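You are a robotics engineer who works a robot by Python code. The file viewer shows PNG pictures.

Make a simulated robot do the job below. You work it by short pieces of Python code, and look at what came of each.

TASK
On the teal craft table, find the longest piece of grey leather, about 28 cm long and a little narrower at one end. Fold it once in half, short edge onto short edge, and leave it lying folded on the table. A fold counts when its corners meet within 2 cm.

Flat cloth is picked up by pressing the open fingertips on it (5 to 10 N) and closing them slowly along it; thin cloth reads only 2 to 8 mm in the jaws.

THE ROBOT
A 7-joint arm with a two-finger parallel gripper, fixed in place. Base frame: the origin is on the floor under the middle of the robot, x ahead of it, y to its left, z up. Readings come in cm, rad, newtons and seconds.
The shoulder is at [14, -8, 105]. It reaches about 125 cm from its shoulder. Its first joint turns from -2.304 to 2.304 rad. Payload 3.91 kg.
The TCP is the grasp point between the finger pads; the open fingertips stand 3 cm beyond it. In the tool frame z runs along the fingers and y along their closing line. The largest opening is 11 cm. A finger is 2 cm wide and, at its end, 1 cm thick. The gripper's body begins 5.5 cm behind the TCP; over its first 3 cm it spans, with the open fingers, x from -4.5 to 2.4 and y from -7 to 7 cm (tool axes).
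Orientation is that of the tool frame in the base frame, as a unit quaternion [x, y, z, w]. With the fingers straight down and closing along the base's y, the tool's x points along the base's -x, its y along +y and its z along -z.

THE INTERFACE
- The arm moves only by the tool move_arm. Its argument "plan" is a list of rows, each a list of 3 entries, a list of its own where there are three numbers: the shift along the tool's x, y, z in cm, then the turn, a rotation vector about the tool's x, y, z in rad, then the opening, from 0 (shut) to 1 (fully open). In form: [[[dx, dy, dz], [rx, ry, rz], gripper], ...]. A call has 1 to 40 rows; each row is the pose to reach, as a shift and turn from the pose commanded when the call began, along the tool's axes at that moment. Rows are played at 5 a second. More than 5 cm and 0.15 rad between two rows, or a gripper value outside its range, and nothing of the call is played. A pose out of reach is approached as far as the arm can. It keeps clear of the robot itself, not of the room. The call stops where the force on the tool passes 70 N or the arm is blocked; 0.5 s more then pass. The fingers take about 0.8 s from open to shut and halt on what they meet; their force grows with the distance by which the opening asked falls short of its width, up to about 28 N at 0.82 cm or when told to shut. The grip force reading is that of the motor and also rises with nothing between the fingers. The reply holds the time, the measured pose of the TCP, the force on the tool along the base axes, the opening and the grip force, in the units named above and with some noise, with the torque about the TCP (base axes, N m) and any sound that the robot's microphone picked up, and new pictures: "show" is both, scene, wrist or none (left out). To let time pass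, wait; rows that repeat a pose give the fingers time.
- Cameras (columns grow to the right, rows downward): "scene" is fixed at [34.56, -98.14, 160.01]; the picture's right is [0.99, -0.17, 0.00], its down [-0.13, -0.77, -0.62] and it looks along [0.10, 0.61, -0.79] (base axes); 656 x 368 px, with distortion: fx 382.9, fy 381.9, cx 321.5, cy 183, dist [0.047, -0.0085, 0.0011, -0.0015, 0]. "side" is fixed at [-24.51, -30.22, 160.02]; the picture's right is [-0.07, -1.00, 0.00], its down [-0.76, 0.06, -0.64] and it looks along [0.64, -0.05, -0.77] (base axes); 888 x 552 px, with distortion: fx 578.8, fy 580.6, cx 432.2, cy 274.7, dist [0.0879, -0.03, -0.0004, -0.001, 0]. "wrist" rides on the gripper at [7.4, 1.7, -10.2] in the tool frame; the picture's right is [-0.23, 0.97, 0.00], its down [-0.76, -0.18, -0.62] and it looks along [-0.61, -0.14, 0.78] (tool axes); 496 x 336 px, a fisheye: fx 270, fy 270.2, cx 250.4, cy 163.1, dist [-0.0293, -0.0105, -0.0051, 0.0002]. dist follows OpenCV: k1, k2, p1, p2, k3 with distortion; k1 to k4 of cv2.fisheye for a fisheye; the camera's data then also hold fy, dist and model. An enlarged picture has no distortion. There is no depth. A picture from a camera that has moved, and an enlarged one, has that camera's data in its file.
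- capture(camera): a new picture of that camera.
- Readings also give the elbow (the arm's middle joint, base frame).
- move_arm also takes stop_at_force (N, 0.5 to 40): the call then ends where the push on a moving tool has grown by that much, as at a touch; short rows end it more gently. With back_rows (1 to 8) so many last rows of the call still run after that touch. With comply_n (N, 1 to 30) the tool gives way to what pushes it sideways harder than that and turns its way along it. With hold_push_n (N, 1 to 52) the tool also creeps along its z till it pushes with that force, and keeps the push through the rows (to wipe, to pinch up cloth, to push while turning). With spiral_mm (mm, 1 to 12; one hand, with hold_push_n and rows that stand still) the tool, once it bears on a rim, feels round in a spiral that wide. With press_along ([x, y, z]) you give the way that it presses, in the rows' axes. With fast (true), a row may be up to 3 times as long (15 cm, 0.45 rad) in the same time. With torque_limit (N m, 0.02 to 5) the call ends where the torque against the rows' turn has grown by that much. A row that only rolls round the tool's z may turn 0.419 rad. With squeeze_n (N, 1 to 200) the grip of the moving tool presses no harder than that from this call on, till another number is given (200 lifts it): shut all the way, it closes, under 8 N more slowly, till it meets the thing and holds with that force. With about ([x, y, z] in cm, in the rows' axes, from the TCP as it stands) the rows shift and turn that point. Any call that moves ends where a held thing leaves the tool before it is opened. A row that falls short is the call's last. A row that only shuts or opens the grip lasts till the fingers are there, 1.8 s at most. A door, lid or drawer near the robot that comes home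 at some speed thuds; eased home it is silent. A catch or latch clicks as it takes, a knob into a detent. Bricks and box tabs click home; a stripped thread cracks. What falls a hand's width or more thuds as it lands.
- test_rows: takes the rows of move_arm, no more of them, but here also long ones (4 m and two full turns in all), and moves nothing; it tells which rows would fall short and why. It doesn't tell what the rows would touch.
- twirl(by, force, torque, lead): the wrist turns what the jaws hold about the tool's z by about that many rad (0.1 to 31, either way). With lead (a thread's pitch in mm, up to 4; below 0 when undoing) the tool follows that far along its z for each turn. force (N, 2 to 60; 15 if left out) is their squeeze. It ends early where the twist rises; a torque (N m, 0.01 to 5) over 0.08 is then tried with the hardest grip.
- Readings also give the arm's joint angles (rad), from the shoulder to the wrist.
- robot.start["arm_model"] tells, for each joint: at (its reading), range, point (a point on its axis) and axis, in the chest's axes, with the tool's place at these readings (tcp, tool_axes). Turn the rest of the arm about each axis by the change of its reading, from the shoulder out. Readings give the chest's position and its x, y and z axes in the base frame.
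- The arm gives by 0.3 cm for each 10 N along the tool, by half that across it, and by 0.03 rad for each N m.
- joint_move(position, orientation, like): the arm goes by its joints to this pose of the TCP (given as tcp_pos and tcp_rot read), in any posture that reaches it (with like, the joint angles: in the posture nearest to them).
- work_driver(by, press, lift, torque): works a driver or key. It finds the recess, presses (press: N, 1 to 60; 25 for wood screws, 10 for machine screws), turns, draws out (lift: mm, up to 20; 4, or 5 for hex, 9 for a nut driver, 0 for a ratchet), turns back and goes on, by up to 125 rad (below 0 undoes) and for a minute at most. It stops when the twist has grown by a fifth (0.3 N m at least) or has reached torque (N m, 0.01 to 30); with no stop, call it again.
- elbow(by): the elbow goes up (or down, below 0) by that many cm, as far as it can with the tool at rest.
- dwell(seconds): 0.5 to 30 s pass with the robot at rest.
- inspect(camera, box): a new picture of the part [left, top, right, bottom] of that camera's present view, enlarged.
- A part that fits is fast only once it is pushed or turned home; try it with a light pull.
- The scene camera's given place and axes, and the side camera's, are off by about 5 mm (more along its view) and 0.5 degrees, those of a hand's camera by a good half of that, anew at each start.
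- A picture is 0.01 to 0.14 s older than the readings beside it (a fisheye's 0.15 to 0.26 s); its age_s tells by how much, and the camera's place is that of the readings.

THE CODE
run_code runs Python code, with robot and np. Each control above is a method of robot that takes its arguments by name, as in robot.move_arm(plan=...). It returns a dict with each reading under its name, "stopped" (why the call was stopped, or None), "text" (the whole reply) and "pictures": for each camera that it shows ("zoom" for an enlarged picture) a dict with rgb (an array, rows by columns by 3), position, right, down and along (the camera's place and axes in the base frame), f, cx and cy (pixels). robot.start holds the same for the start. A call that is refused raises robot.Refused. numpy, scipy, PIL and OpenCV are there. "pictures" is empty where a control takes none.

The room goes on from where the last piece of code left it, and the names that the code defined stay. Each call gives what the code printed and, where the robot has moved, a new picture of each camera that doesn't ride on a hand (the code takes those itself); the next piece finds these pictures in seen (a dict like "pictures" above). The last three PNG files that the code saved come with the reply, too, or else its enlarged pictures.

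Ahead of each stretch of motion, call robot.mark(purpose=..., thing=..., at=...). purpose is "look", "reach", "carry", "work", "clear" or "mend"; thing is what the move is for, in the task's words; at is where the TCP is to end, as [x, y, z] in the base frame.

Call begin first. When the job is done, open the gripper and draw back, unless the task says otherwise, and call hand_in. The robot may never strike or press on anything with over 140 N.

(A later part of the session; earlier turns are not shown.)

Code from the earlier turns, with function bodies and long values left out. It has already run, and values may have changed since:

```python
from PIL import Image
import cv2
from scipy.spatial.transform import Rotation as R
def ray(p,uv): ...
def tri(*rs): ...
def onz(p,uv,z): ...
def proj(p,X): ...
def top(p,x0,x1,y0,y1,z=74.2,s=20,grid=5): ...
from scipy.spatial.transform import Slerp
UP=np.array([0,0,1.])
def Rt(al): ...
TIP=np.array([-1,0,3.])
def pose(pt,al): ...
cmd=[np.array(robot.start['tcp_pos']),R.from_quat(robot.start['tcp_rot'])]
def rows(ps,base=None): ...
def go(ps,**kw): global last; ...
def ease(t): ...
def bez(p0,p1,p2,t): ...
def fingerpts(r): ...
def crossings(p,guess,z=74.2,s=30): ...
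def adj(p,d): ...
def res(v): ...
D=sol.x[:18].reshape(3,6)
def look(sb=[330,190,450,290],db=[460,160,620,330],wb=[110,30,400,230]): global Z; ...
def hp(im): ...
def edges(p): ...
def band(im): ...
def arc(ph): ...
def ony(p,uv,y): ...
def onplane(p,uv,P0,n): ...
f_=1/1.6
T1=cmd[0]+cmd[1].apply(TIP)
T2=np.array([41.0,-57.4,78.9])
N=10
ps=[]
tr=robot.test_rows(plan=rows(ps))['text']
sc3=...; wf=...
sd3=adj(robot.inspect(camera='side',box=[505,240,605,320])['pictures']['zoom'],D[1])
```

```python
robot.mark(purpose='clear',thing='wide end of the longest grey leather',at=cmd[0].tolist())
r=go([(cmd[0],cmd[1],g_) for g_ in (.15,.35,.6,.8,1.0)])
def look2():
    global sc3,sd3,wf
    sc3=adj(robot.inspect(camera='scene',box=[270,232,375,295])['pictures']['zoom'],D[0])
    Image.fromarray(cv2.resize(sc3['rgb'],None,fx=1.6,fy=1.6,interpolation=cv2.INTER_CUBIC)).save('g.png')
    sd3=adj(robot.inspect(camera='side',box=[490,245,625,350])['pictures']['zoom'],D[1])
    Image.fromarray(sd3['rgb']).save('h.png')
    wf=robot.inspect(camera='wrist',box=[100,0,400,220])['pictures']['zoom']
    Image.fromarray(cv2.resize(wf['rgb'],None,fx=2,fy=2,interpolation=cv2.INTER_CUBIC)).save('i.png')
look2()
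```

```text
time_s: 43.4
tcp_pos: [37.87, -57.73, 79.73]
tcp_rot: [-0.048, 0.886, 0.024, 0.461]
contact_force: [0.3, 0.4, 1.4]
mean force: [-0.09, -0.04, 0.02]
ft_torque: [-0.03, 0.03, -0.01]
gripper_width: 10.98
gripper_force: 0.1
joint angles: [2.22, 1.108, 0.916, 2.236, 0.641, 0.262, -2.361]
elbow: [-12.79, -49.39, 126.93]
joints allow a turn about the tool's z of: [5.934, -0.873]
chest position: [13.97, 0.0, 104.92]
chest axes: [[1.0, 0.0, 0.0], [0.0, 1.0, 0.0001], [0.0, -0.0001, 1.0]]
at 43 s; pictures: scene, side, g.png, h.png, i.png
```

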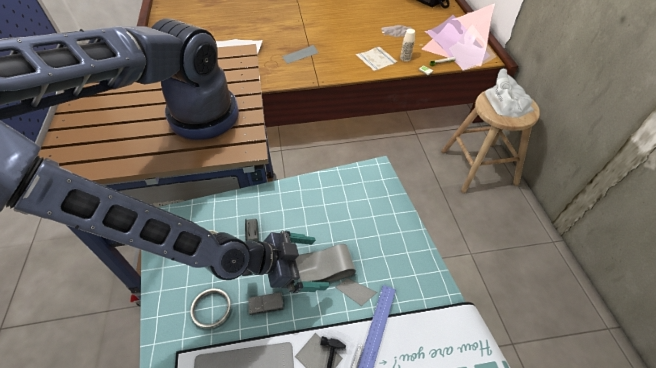

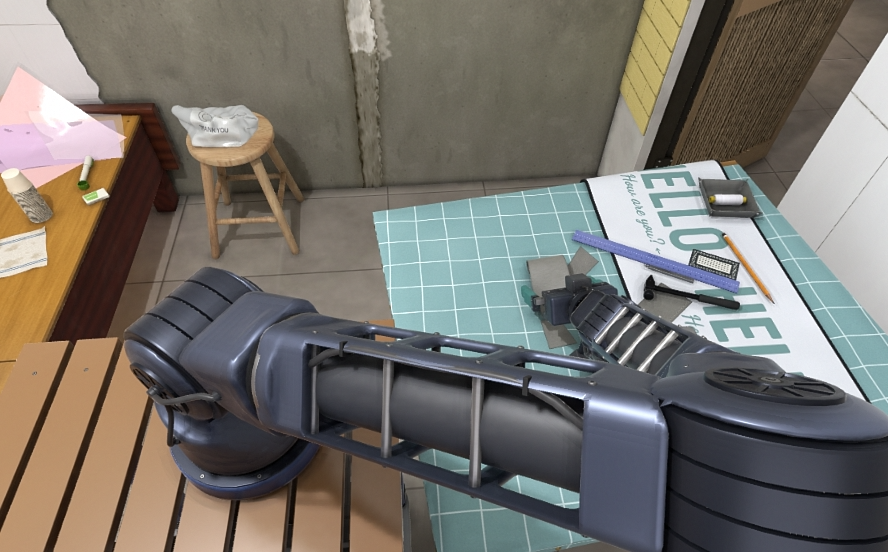

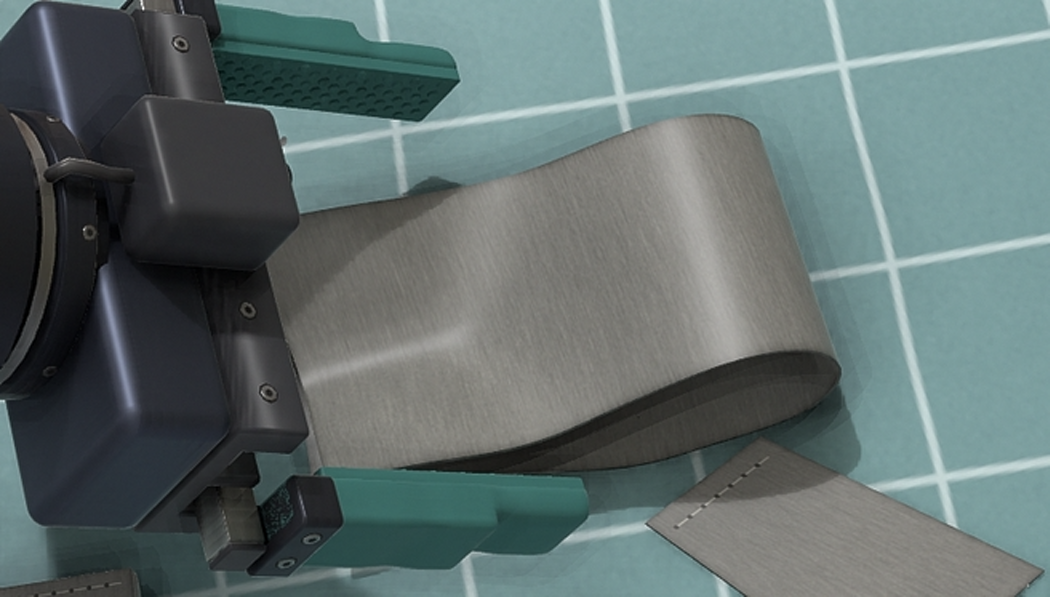

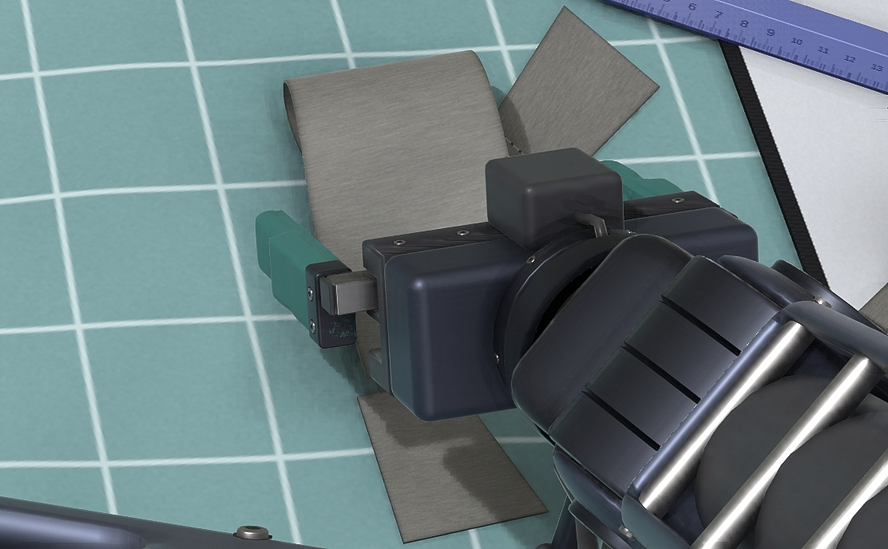

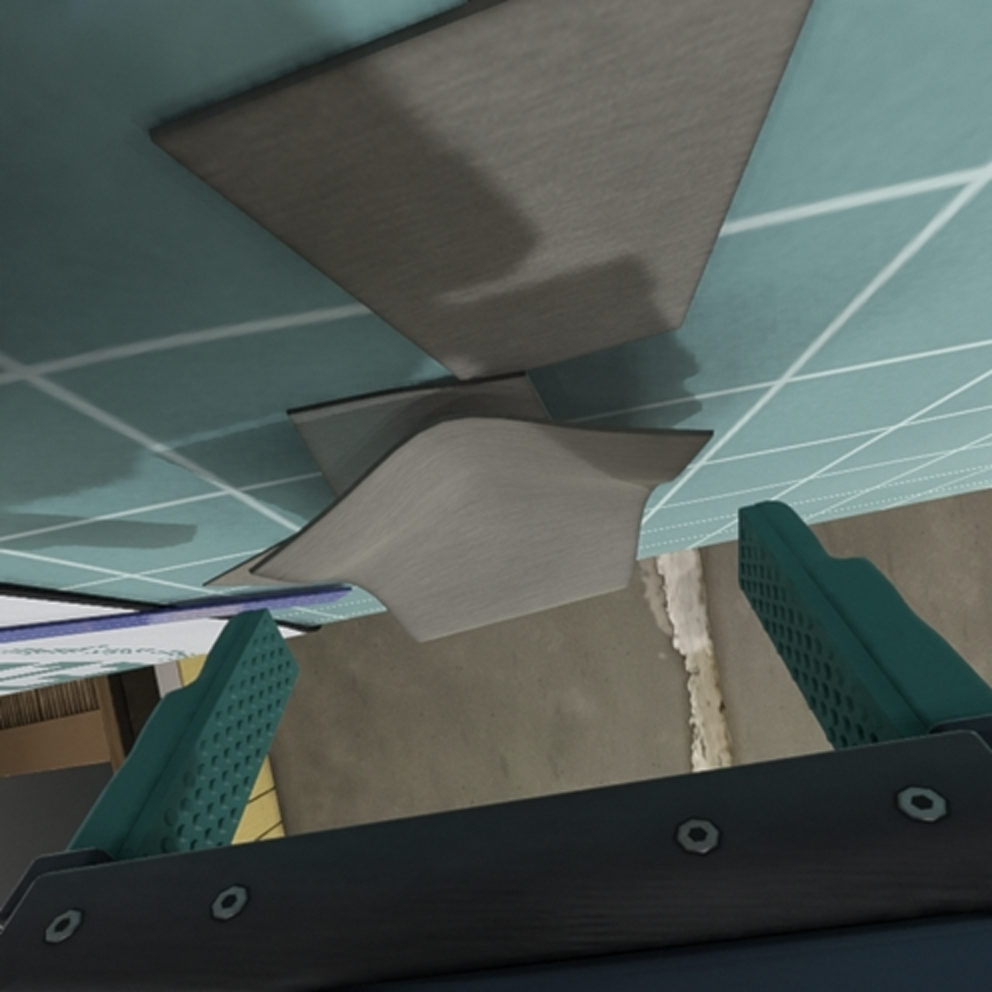

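```python
P0=cmd[0].copy(); Pe=np.array([50,-44,97.]); N=16; ps=[]
for k in range(1,N+1):
    t=ease(k/N); ps.append((bez(P0,np.array([38,-57,95.]),Pe,t),Rt(-55+55*t),1))
tr=robot.test_rows(plan=rows(ps))['text']; print(tr)
if tr.startswith('every'):
    robot.mark(purpose='clear',thing='folded grey leather',at=Pe.tolist())
    r=go(ps)
    look2()
    Image.fromarray(np.vstack([top(sd3,28,54,-66,-50,z=75.1,s=36,grid=2),top(sc3,28,54,-66,-50,z=75.1,s=36,grid=2)])).save('t.png')
    Image.fromarray(cv2.resize(sc3['rgb'],None,fx=1.6,fy=1.6,interpolation=cv2.INTER_CUBIC)).save('g.png'); Image.fromarray(sd3['rgb']).save('h.png')
```

```text
every row is in reach
time_s: 47.2
tcp_pos: [50.15, -43.82, 97.03]
tcp_rot: [-0.055, 0.999, -0.001, -0.001]
contact_force: [0.0, 0.8, 0.5]
ft_torque: [0.01, -0.02, 0.03]
gripper_width: 10.98
gripper_force: 0.0
joint angles: [0.967, 0.272, 0.206, 2.265, -0.101, 0.609, -0.794]
elbow: [25.65, -23.04, 155.66]
joints allow a turn about the tool's z of: [5.061, -3.142]
chest position: [13.97, 0.0, 104.92]
chest axes: [[1.0, 0.0, -0.0001], [0.0, 1.0, 0.0001], [0.0001, -0.0001, 1.0]]
at 47 s; pictures: scene, side, t.png, g.png, h.png
```

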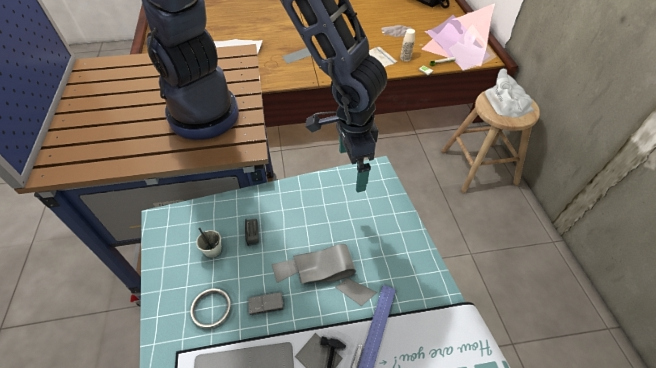

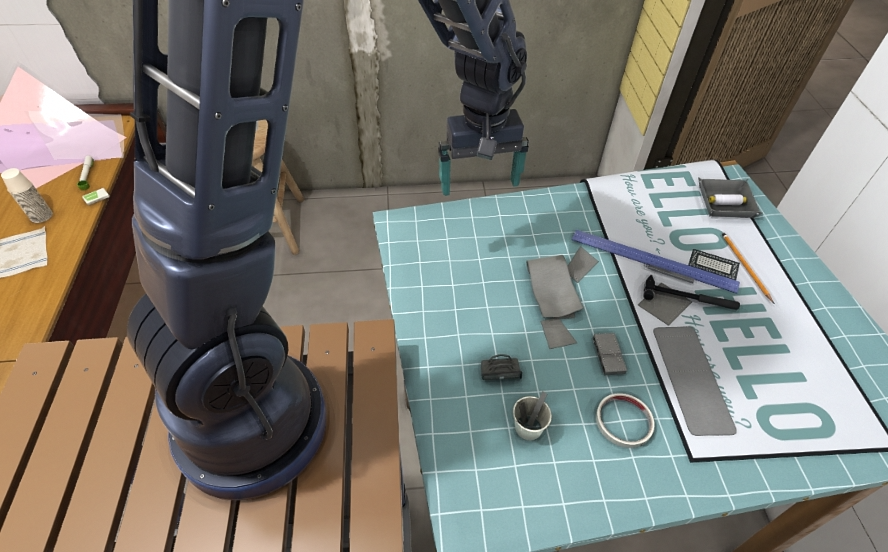

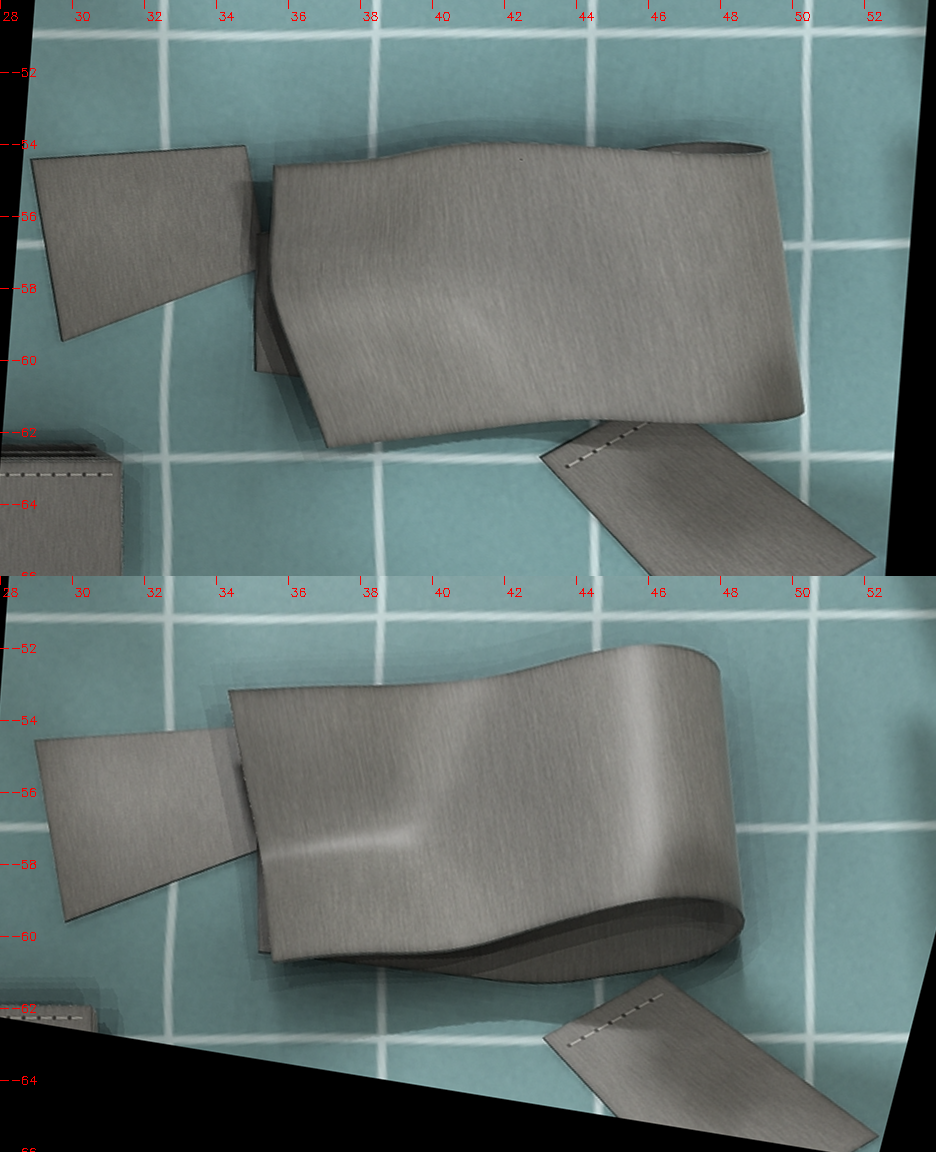

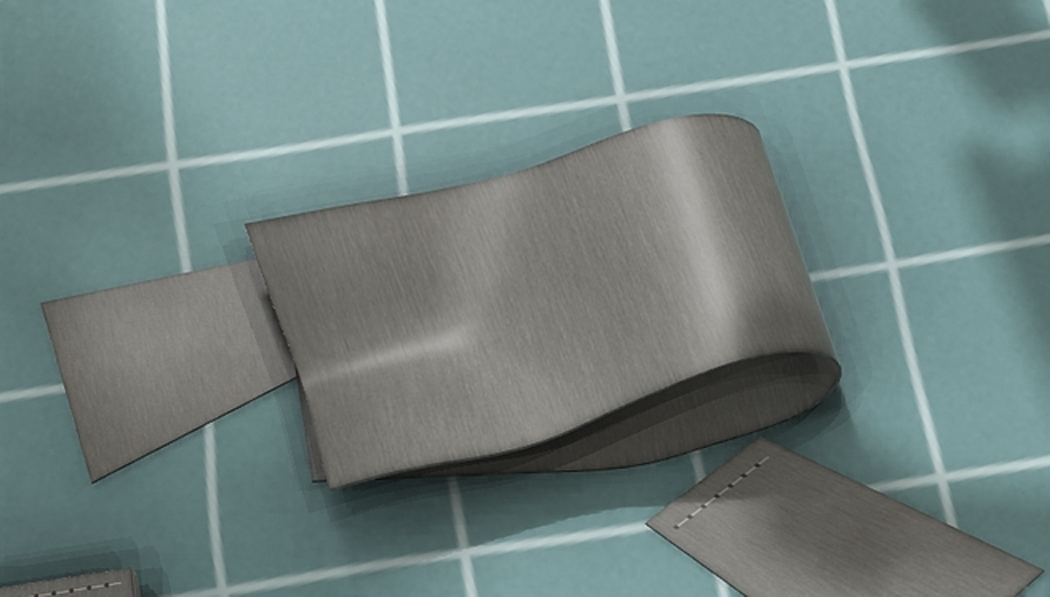

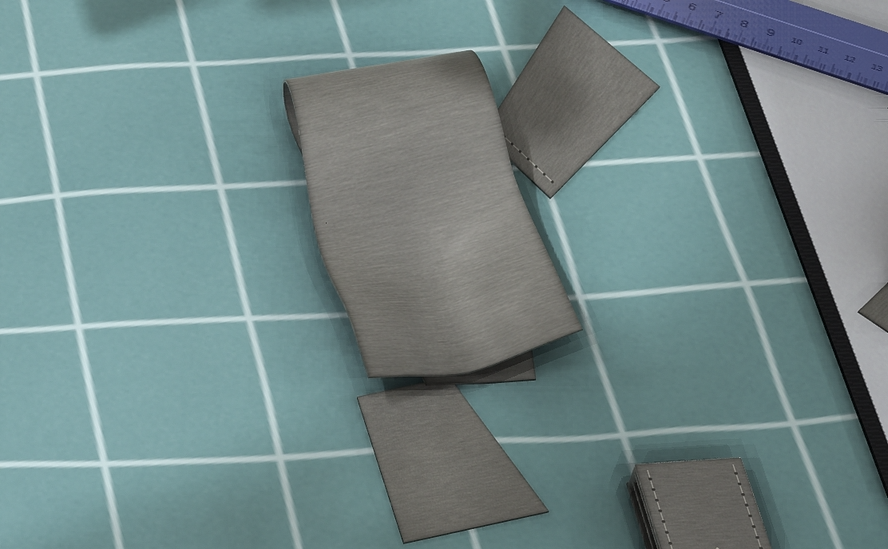

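```python
f_=1/1.6
cA=tri(ray(sc3,np.array((245,224))*f_),ray(sd3,(369,377)))
cB=tri(ray(sc3,np.array((330,488))*f_),ray(sd3,(582,329)))
mB=tri(ray(sc3,np.array((312,481))*f_),ray(sd3,(535,380)))
mA=onz(sd3,(426,384),mB[0][2])
for n,v in (('wideA',cA),('wideB',cB),('narB',mB)): print(n,v[0].round(2),np.round(v[1],2))
print('narA',mA.round(2))
dA=cA[0]-mA; dB=cB[0]-mB[0]
print('gap A',dA.round(2),np.linalg.norm(dA[:2]).round(2),np.linalg.norm(dA).round(2)); print('gap B',dB.round(2),np.linalg.norm(dB[:2]).round(2),np.linalg.norm(dB).round(2))
print('wide span',np.linalg.norm(cA[0]-cB[0]))
z1=adj(robot.inspect(camera='side',box=[530,295,600,335])['pictures']['zoom'],D[1]); Image.fromarray(z1['rgb']).save('h.png')
z2=adj(robot.inspect(camera='scene',box=[280,248,325,292])['pictures']['zoom'],D[0]); Image.fromarray(cv2.resize(z2['rgb'],None,fx=1.6,fy=1.6,interpolation=cv2.INTER_CUBIC)).save('g.png')
```

```text
wideA [ 34.35 -54.12  76.86] [0.01 0.01]
wideB [ 35.56 -61.62  77.21] [0. 0.]
narB [ 35.18 -60.35  74.91] [0.01 0.01]
narA [ 35.3  -56.57  74.91]
gap A [-0.95  2.45  1.95] 2.63 3.27
gap B [ 0.38 -1.27  2.3 ] 1.32 2.65
wide span 7.608487927112128
at 47 s; pictures: h.png, g.png
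```

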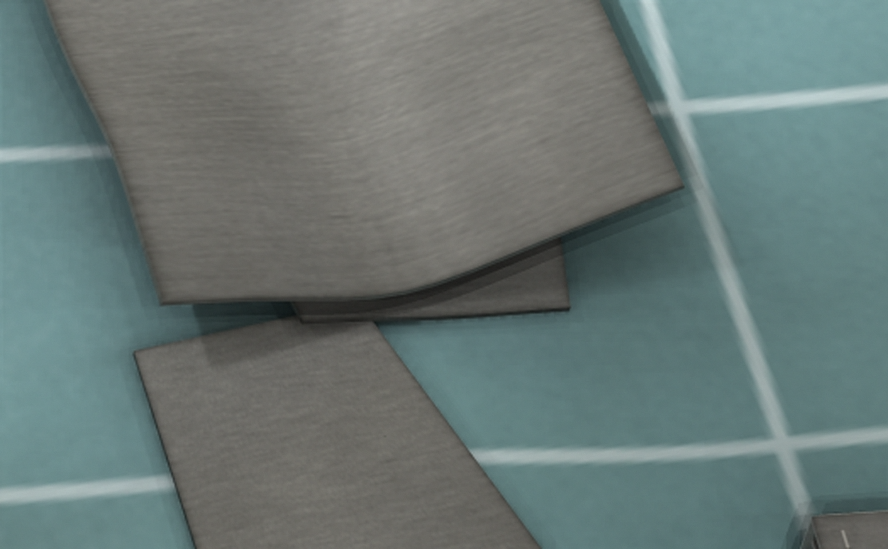

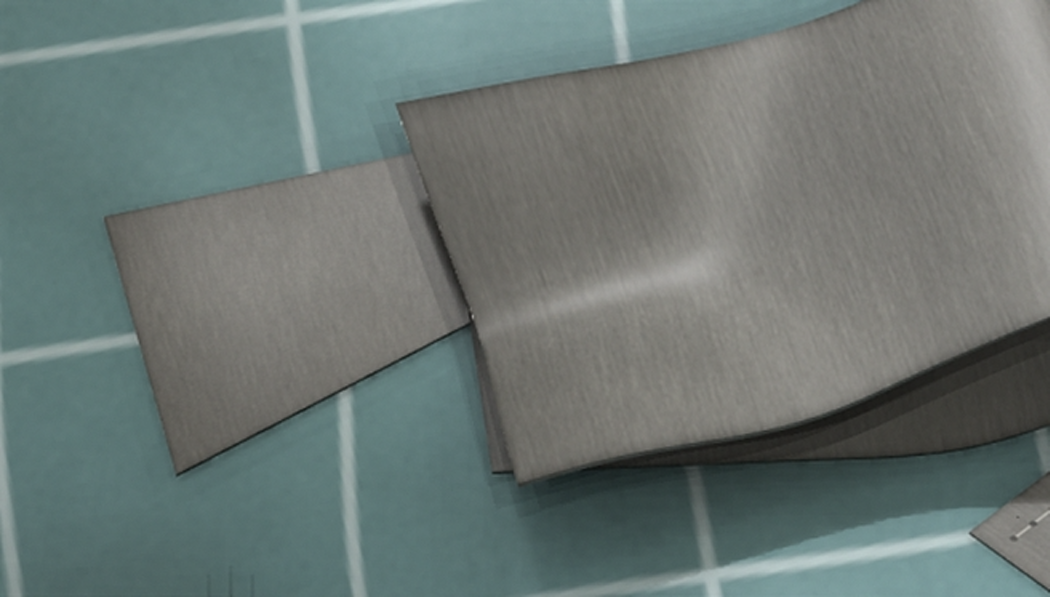

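```python
def Rv(yw): return R.from_euler('z',yw,degrees=True)*R.from_quat([0,1,0,0])
YW=9; OP=0.6
H=np.array([36.65,-57.75,81.2])
p0,r0=cmd; sl=Slerp([0,1],R.concatenate([r0,Rv(YW)])); N=13; ps=[]
for k in range(1,N+1):
    t=ease(k/N); ps.append((bez(p0,np.array([37.5,-57,92.]),H,t),sl(t),max(OP,1-0.04*k)))
robot.mark(purpose='mend',thing='raised corners of the folded grey leather',at=[36.65,-57.75,78.1])
r=go(ps)
def look3():
    global sc3,sd3,wf
    sc3=adj(robot.inspect(camera='scene',box=[265,232,370,295])['pictures']['zoom'],D[0])
    sd3=adj(robot.inspect(camera='side',box=[505,255,615,335])['pictures']['zoom'],D[1])
    wf=robot.inspect(camera='wrist',box=[140,30,360,220])['pictures']['zoom']
    Image.fromarray(cv2.resize(sc3['rgb'],None,fx=1.6,fy=1.6,interpolation=cv2.INTER_CUBIC)).save('g.png')
    Image.fromarray(sd3['rgb']).save('h.png')
    Image.fromarray(cv2.resize(wf['rgb'],None,fx=2,fy=2,interpolation=cv2.INTER_CUBIC)).save('i.png')
look3()
for P in (cA[0],cB[0],mA,mB[0]): print((proj(wf,P)*2).round())
```

```text
time_s: 50.2
tcp_pos: [36.54, -57.77, 81.2]
tcp_rot: [-0.076, 0.997, 0.0, 0.0]
contact_force: [0.3, 0.0, 0.4]
ft_torque: [0.01, 0.01, 0.02]
gripper_width: 6.57
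gripper_force: 0.1
joint angles: [1.23, 0.597, 0.099, 2.211, -0.171, 0.339, -1.141]
elbow: [25.84, -39.84, 147.13]
joints allow a turn about the tool's z of: [5.411, -2.793]
chest position: [13.97, 0.0, 104.92]
chest axes: [[1.0, 0.0, 0.0], [0.0, 1.0, 0.0001], [0.0, -0.0001, 1.0]]
[745. 315.]
[236. 441.]
[567. 343.]
[335. 352.]
at 50 s; pictures: scene, side, g.png, h.png, i.png
```

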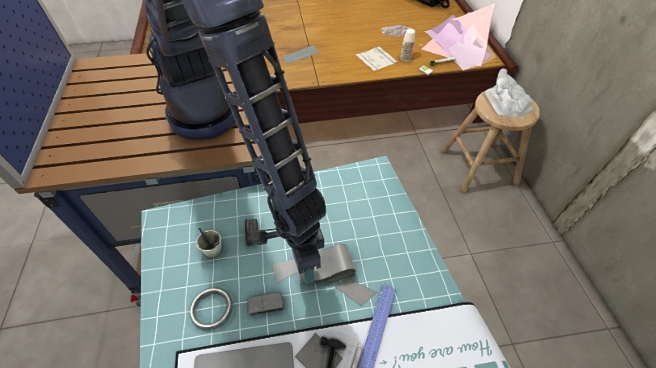

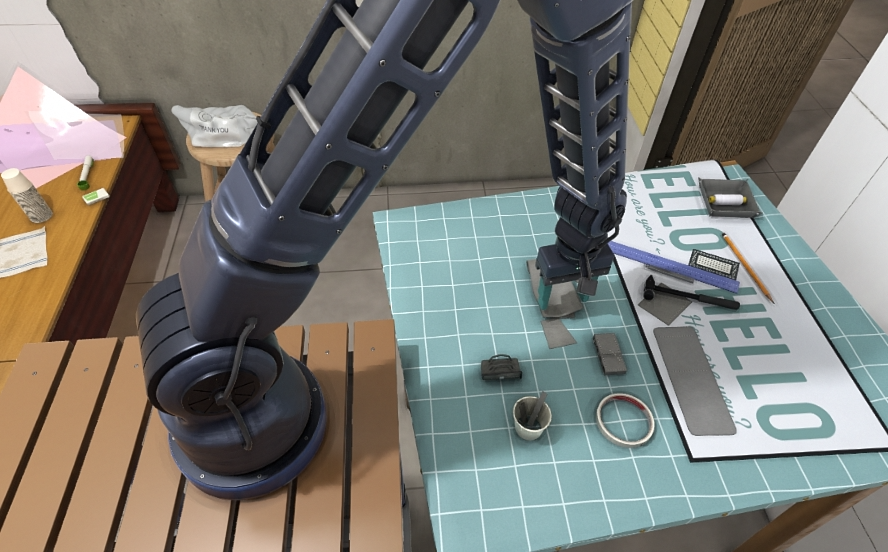

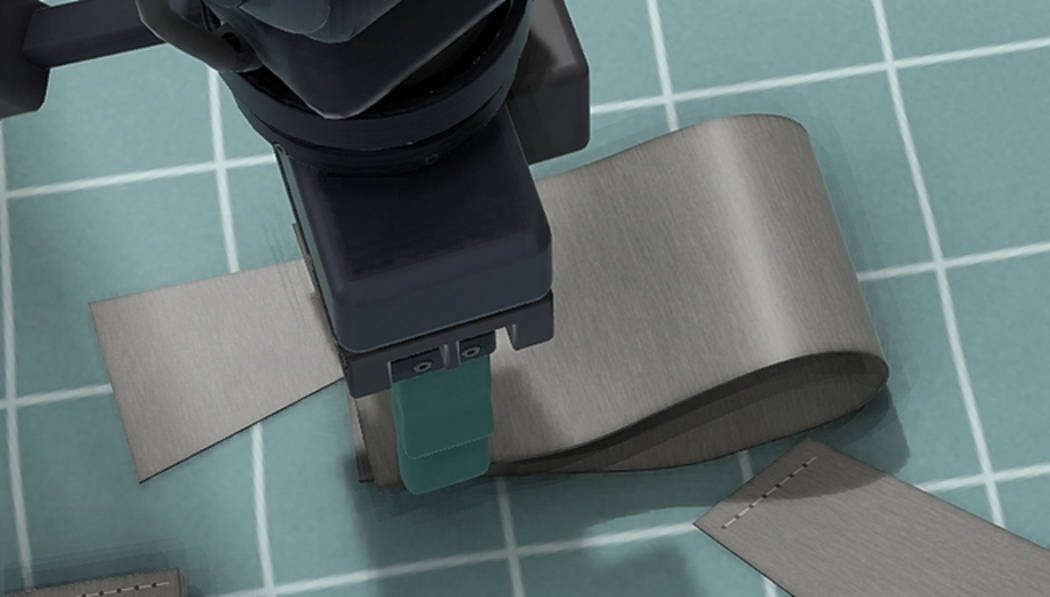

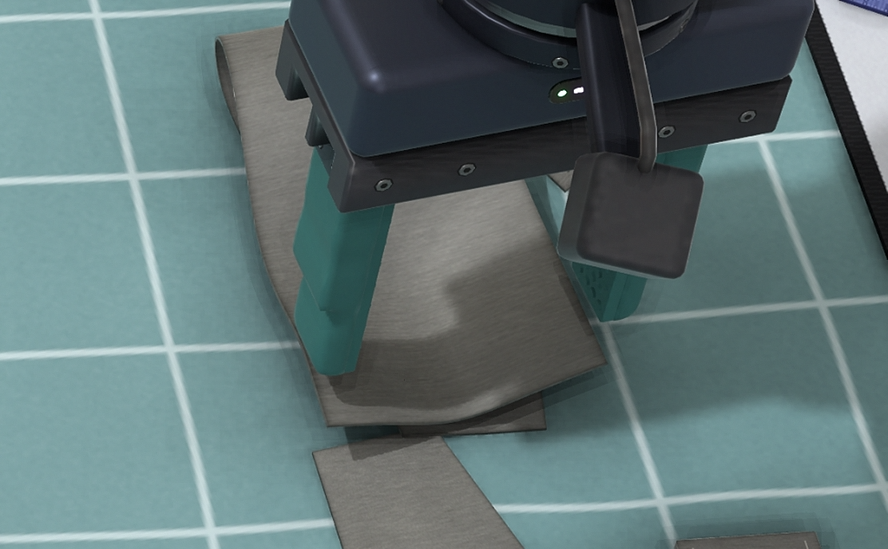

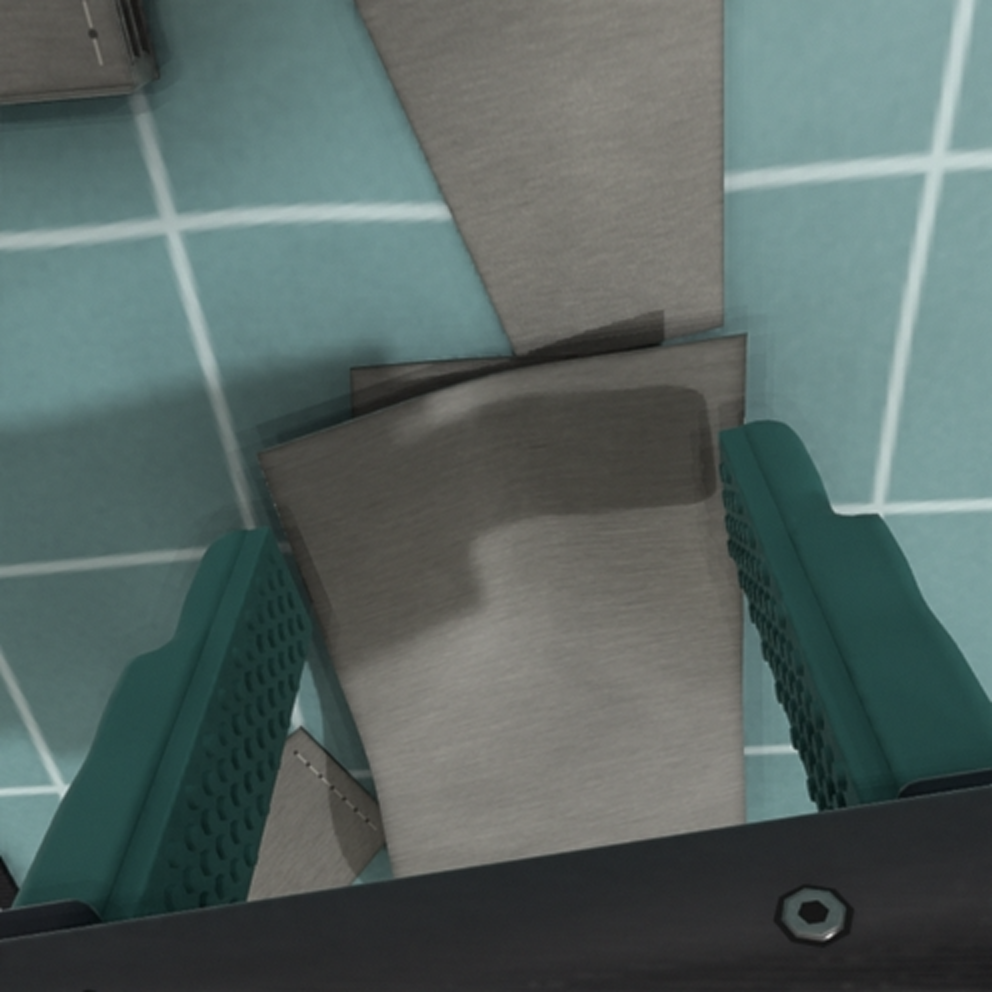

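```python
OP=0.565
H=np.array([36.72,-57.9,0])
ps=[(H+UP*z,Rv(YW),OP) for z in (81.0,80.7,80.3,79.8,79.3,78.9,78.55,78.3,78.1,77.98,77.98,77.98)]
robot.mark(purpose='mend',thing='raised corners of the folded grey leather',at=ps[-1][0].tolist())
r=go(ps)
look3()
```

```text
time_s: 52.7
tcp_pos: [36.68, -57.75, 78.11]
tcp_rot: [-0.077, 0.997, 0.0, 0.0]
contact_force: [1.9, 0.8, 6.9]
mean force: [0.97, 0.48, 5.87]
ft_torque: [0.08, -0.04, -0.03]
gripper_width: 6.25
gripper_force: 0.1
joint angles: [1.216, 0.653, 0.086, 2.203, -0.18, 0.29, -1.131]
elbow: [26.6, -42.0, 145.44]
joints allow a turn about the tool's z of: [5.411, -2.793]
chest position: [13.97, 0.01, 104.92]
chest axes: [[1.0, 0.0, 0.0], [0.0, 1.0, 0.0], [0.0, 0.0, 1.0]]
at 53 s; pictures: scene, side, g.png, h.png, i.png
```

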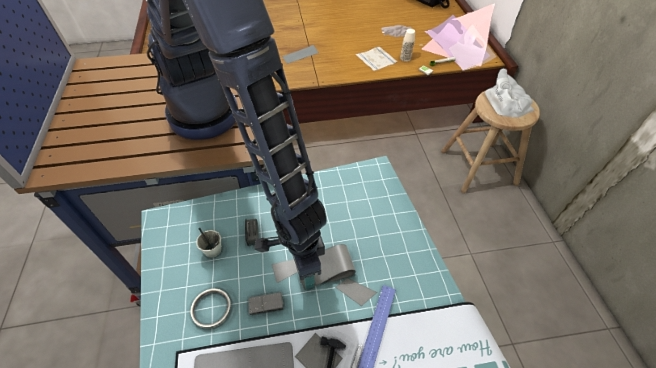

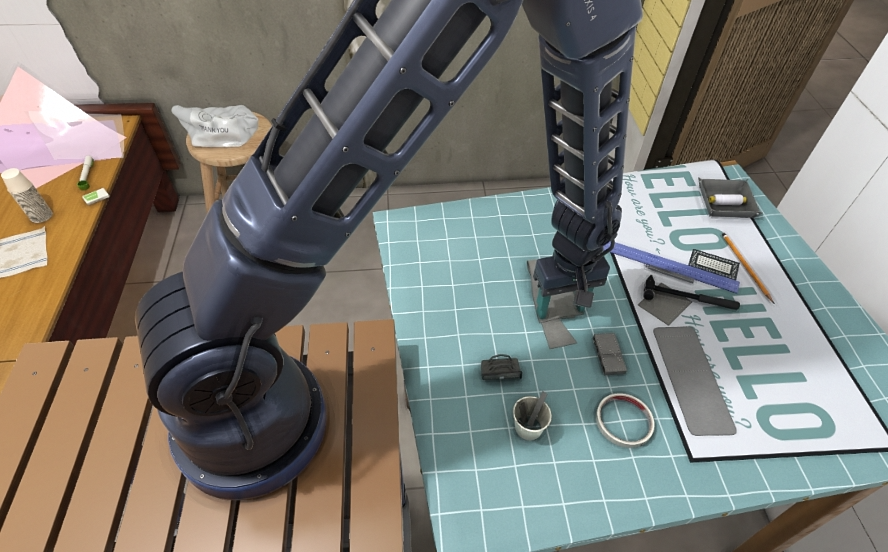

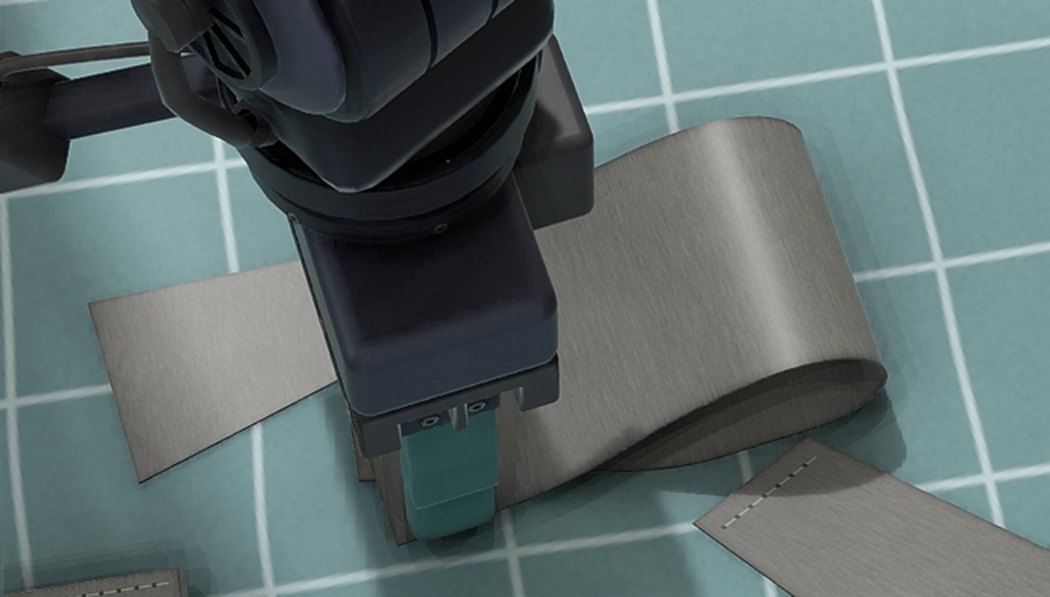

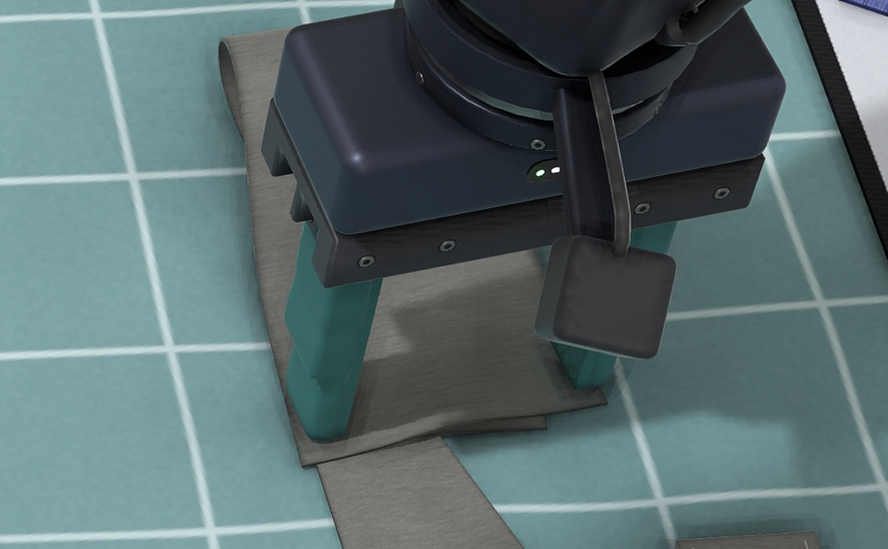

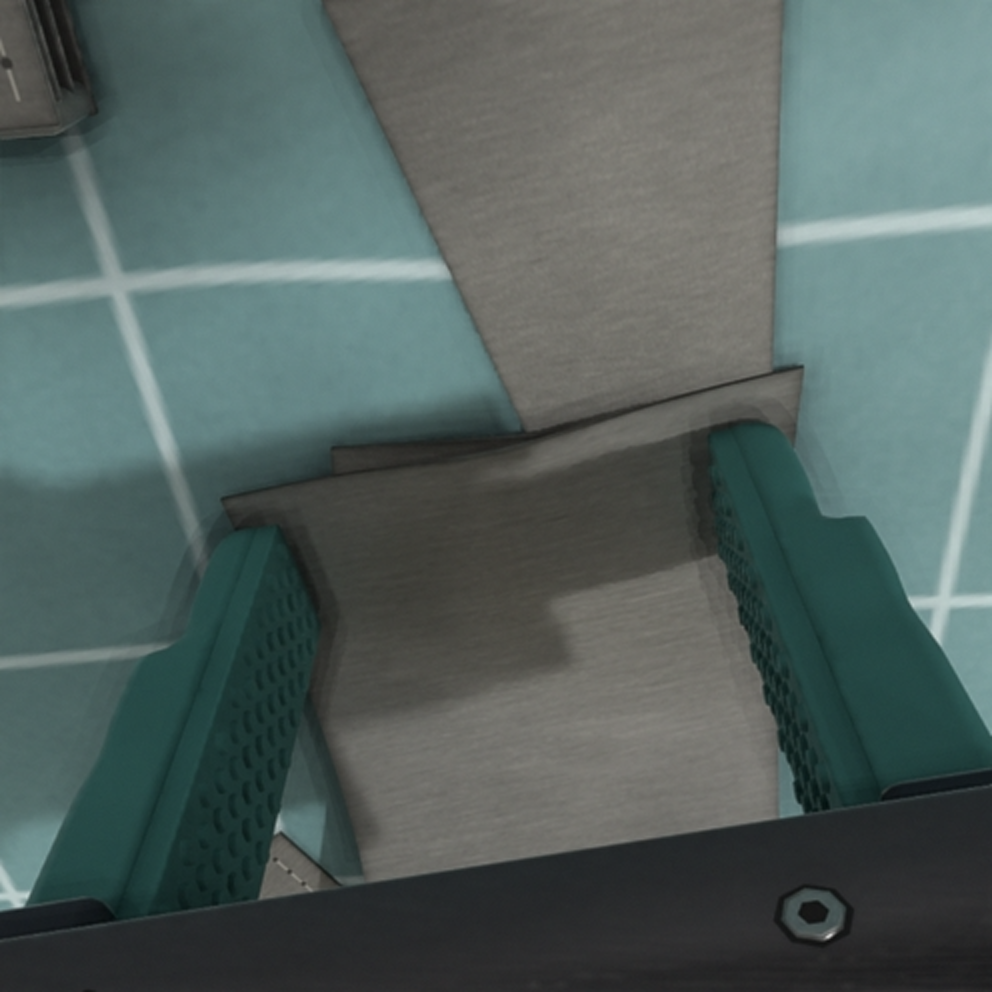

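```python
cB2=tri(ray(sc3,np.array((399,545))*f_),ray(sd3,(606,404))); print('B',cB2)
print('A',onz(sd3,(303,466),75.15),'B',onz(sd3,(606,404),75.15),'nB',onz(sd3,(547,429),74.95))
for n,u,z in (('A',(803,367),75.2),('B',(221,497),75.15),('nB',(332,448),74.95)): print(n,onz(wf,np.array(u)/2,z).round(2))
```

```text
B (array([ 35.9192857 , -62.14217527,  74.88600535]), [np.float64(0.001035357444303335), np.float64(0.001035357444298368)])
A [ 34.35022959 -53.70443859  75.15      ] B [ 35.73050602 -62.04371434  75.15      ] nB [ 35.18697128 -60.37750593  74.95      ]
A [ 34.67 -53.72  75.2 ]
B [ 36.03 -61.94  75.15]
nB [ 35.48 -60.23  74.95]
at 53 s; pictures: none, as the robot has not moved
```

```python
p0=cmd[0].copy(); ps=[]
for k,g_ in enumerate((.53,.495,.46,.425,.39)):
    ps.append((p0+np.array([0.05,-.45,0])*(k+1)/5,cmd[1],g_))
ps+=[ps[-1]]*3
robot.mark(purpose='mend',thing='corners of the folded grey leather',at=ps[-1][0].tolist())
r=go(ps)
look3()
```

```text
time_s: 55.7
tcp_pos: [36.74, -58.18, 78.13]
tcp_rot: [-0.078, 0.997, 0.0, 0.001]
contact_force: [-0.1, 0.2, 7.3]
mean force: [0.83, 1.64, 7.51]
ft_torque: [-0.03, -0.03, -0.01]
gripper_width: 4.32
gripper_force: 1.0
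joint angles: [1.225, 0.656, 0.091, 2.194, -0.18, 0.298, -1.136]
elbow: [26.93, -41.94, 145.01]
joints allow a turn about the tool's z of: [5.411, -2.793]
chest position: [13.97, 0.01, 104.92]
chest axes: [[1.0, 0.0, 0.0], [0.0, 1.0, 0.0], [0.0, 0.0, 1.0]]
at 56 s; pictures: scene, side, g.png, h.png, i.png
```

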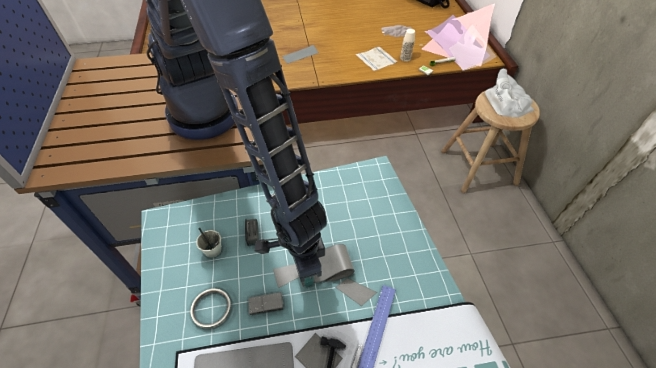

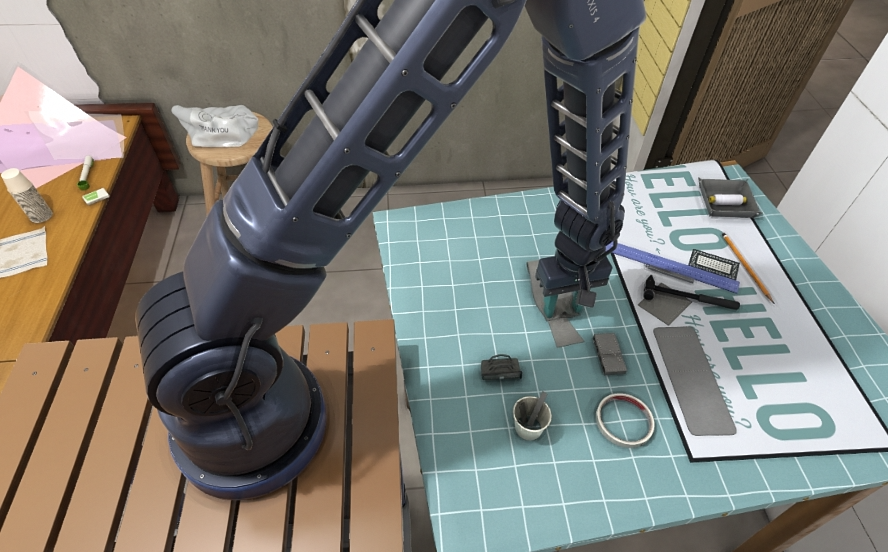

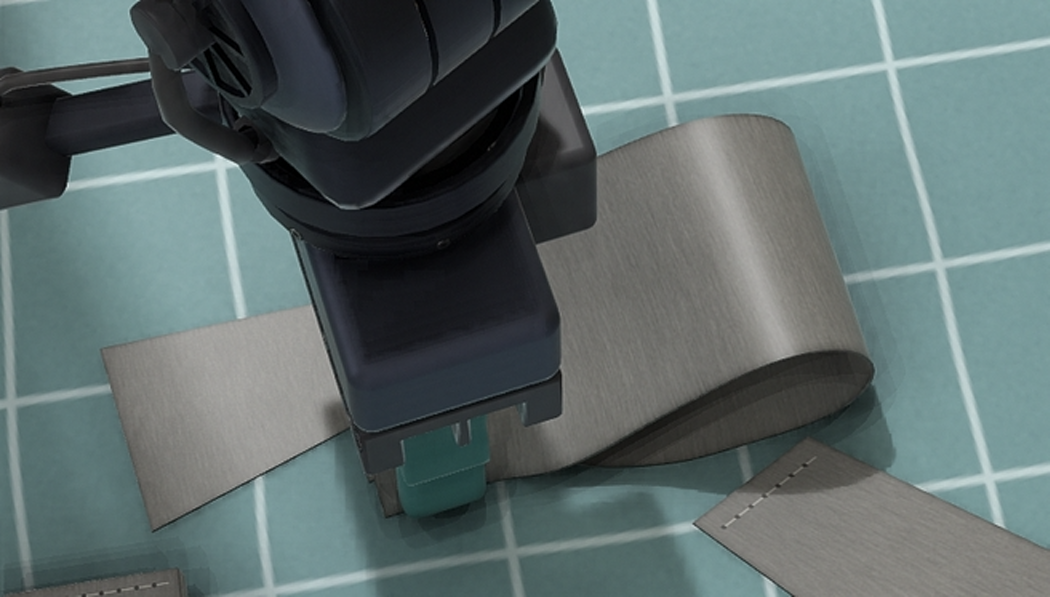

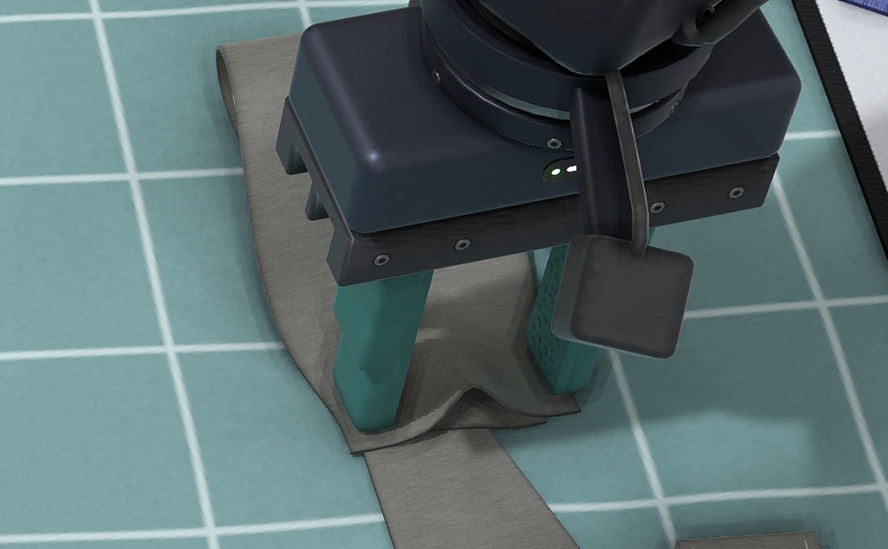

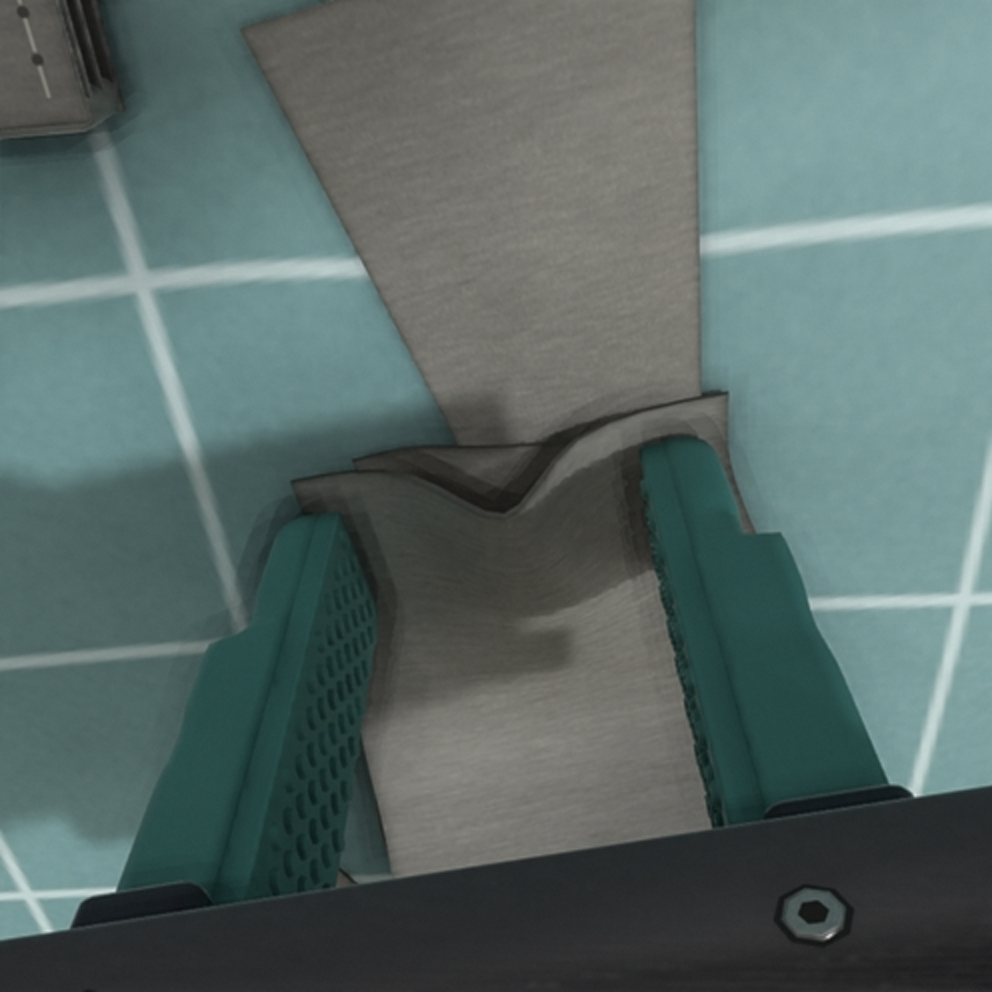

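```python
p1=cmd[0]+UP*.09
ps=[(p1,cmd[1],g_) for g_ in (.355,.32,.285,.25,.215,.215,.215)]
robot.mark(purpose='mend',thing='corners of the folded grey leather',at=p1.tolist())
r=go(ps)
look3()
```

```text
time_s: 58.5
tcp_pos: [36.68, -58.31, 78.28]
tcp_rot: [-0.078, 0.997, -0.003, 0.001]
contact_force: [0.0, -0.9, 4.6]
mean force: [0.19, -0.7, 4.6]
ft_torque: [-0.09, -0.01, 0.03]
gripper_width: 2.36
gripper_force: 1.7
joint angles: [1.223, 0.654, 0.087, 2.196, -0.182, 0.291, -1.136]
elbow: [26.94, -42.12, 145.57]
joints allow a turn about the tool's z of: [5.411, -2.793]
chest position: [13.97, 0.01, 104.92]
chest axes: [[1.0, 0.0, 0.0], [0.0, 1.0, 0.0], [0.0, 0.0, 1.0]]
at 59 s; pictures: scene, side, g.png, h.png, i.png
```

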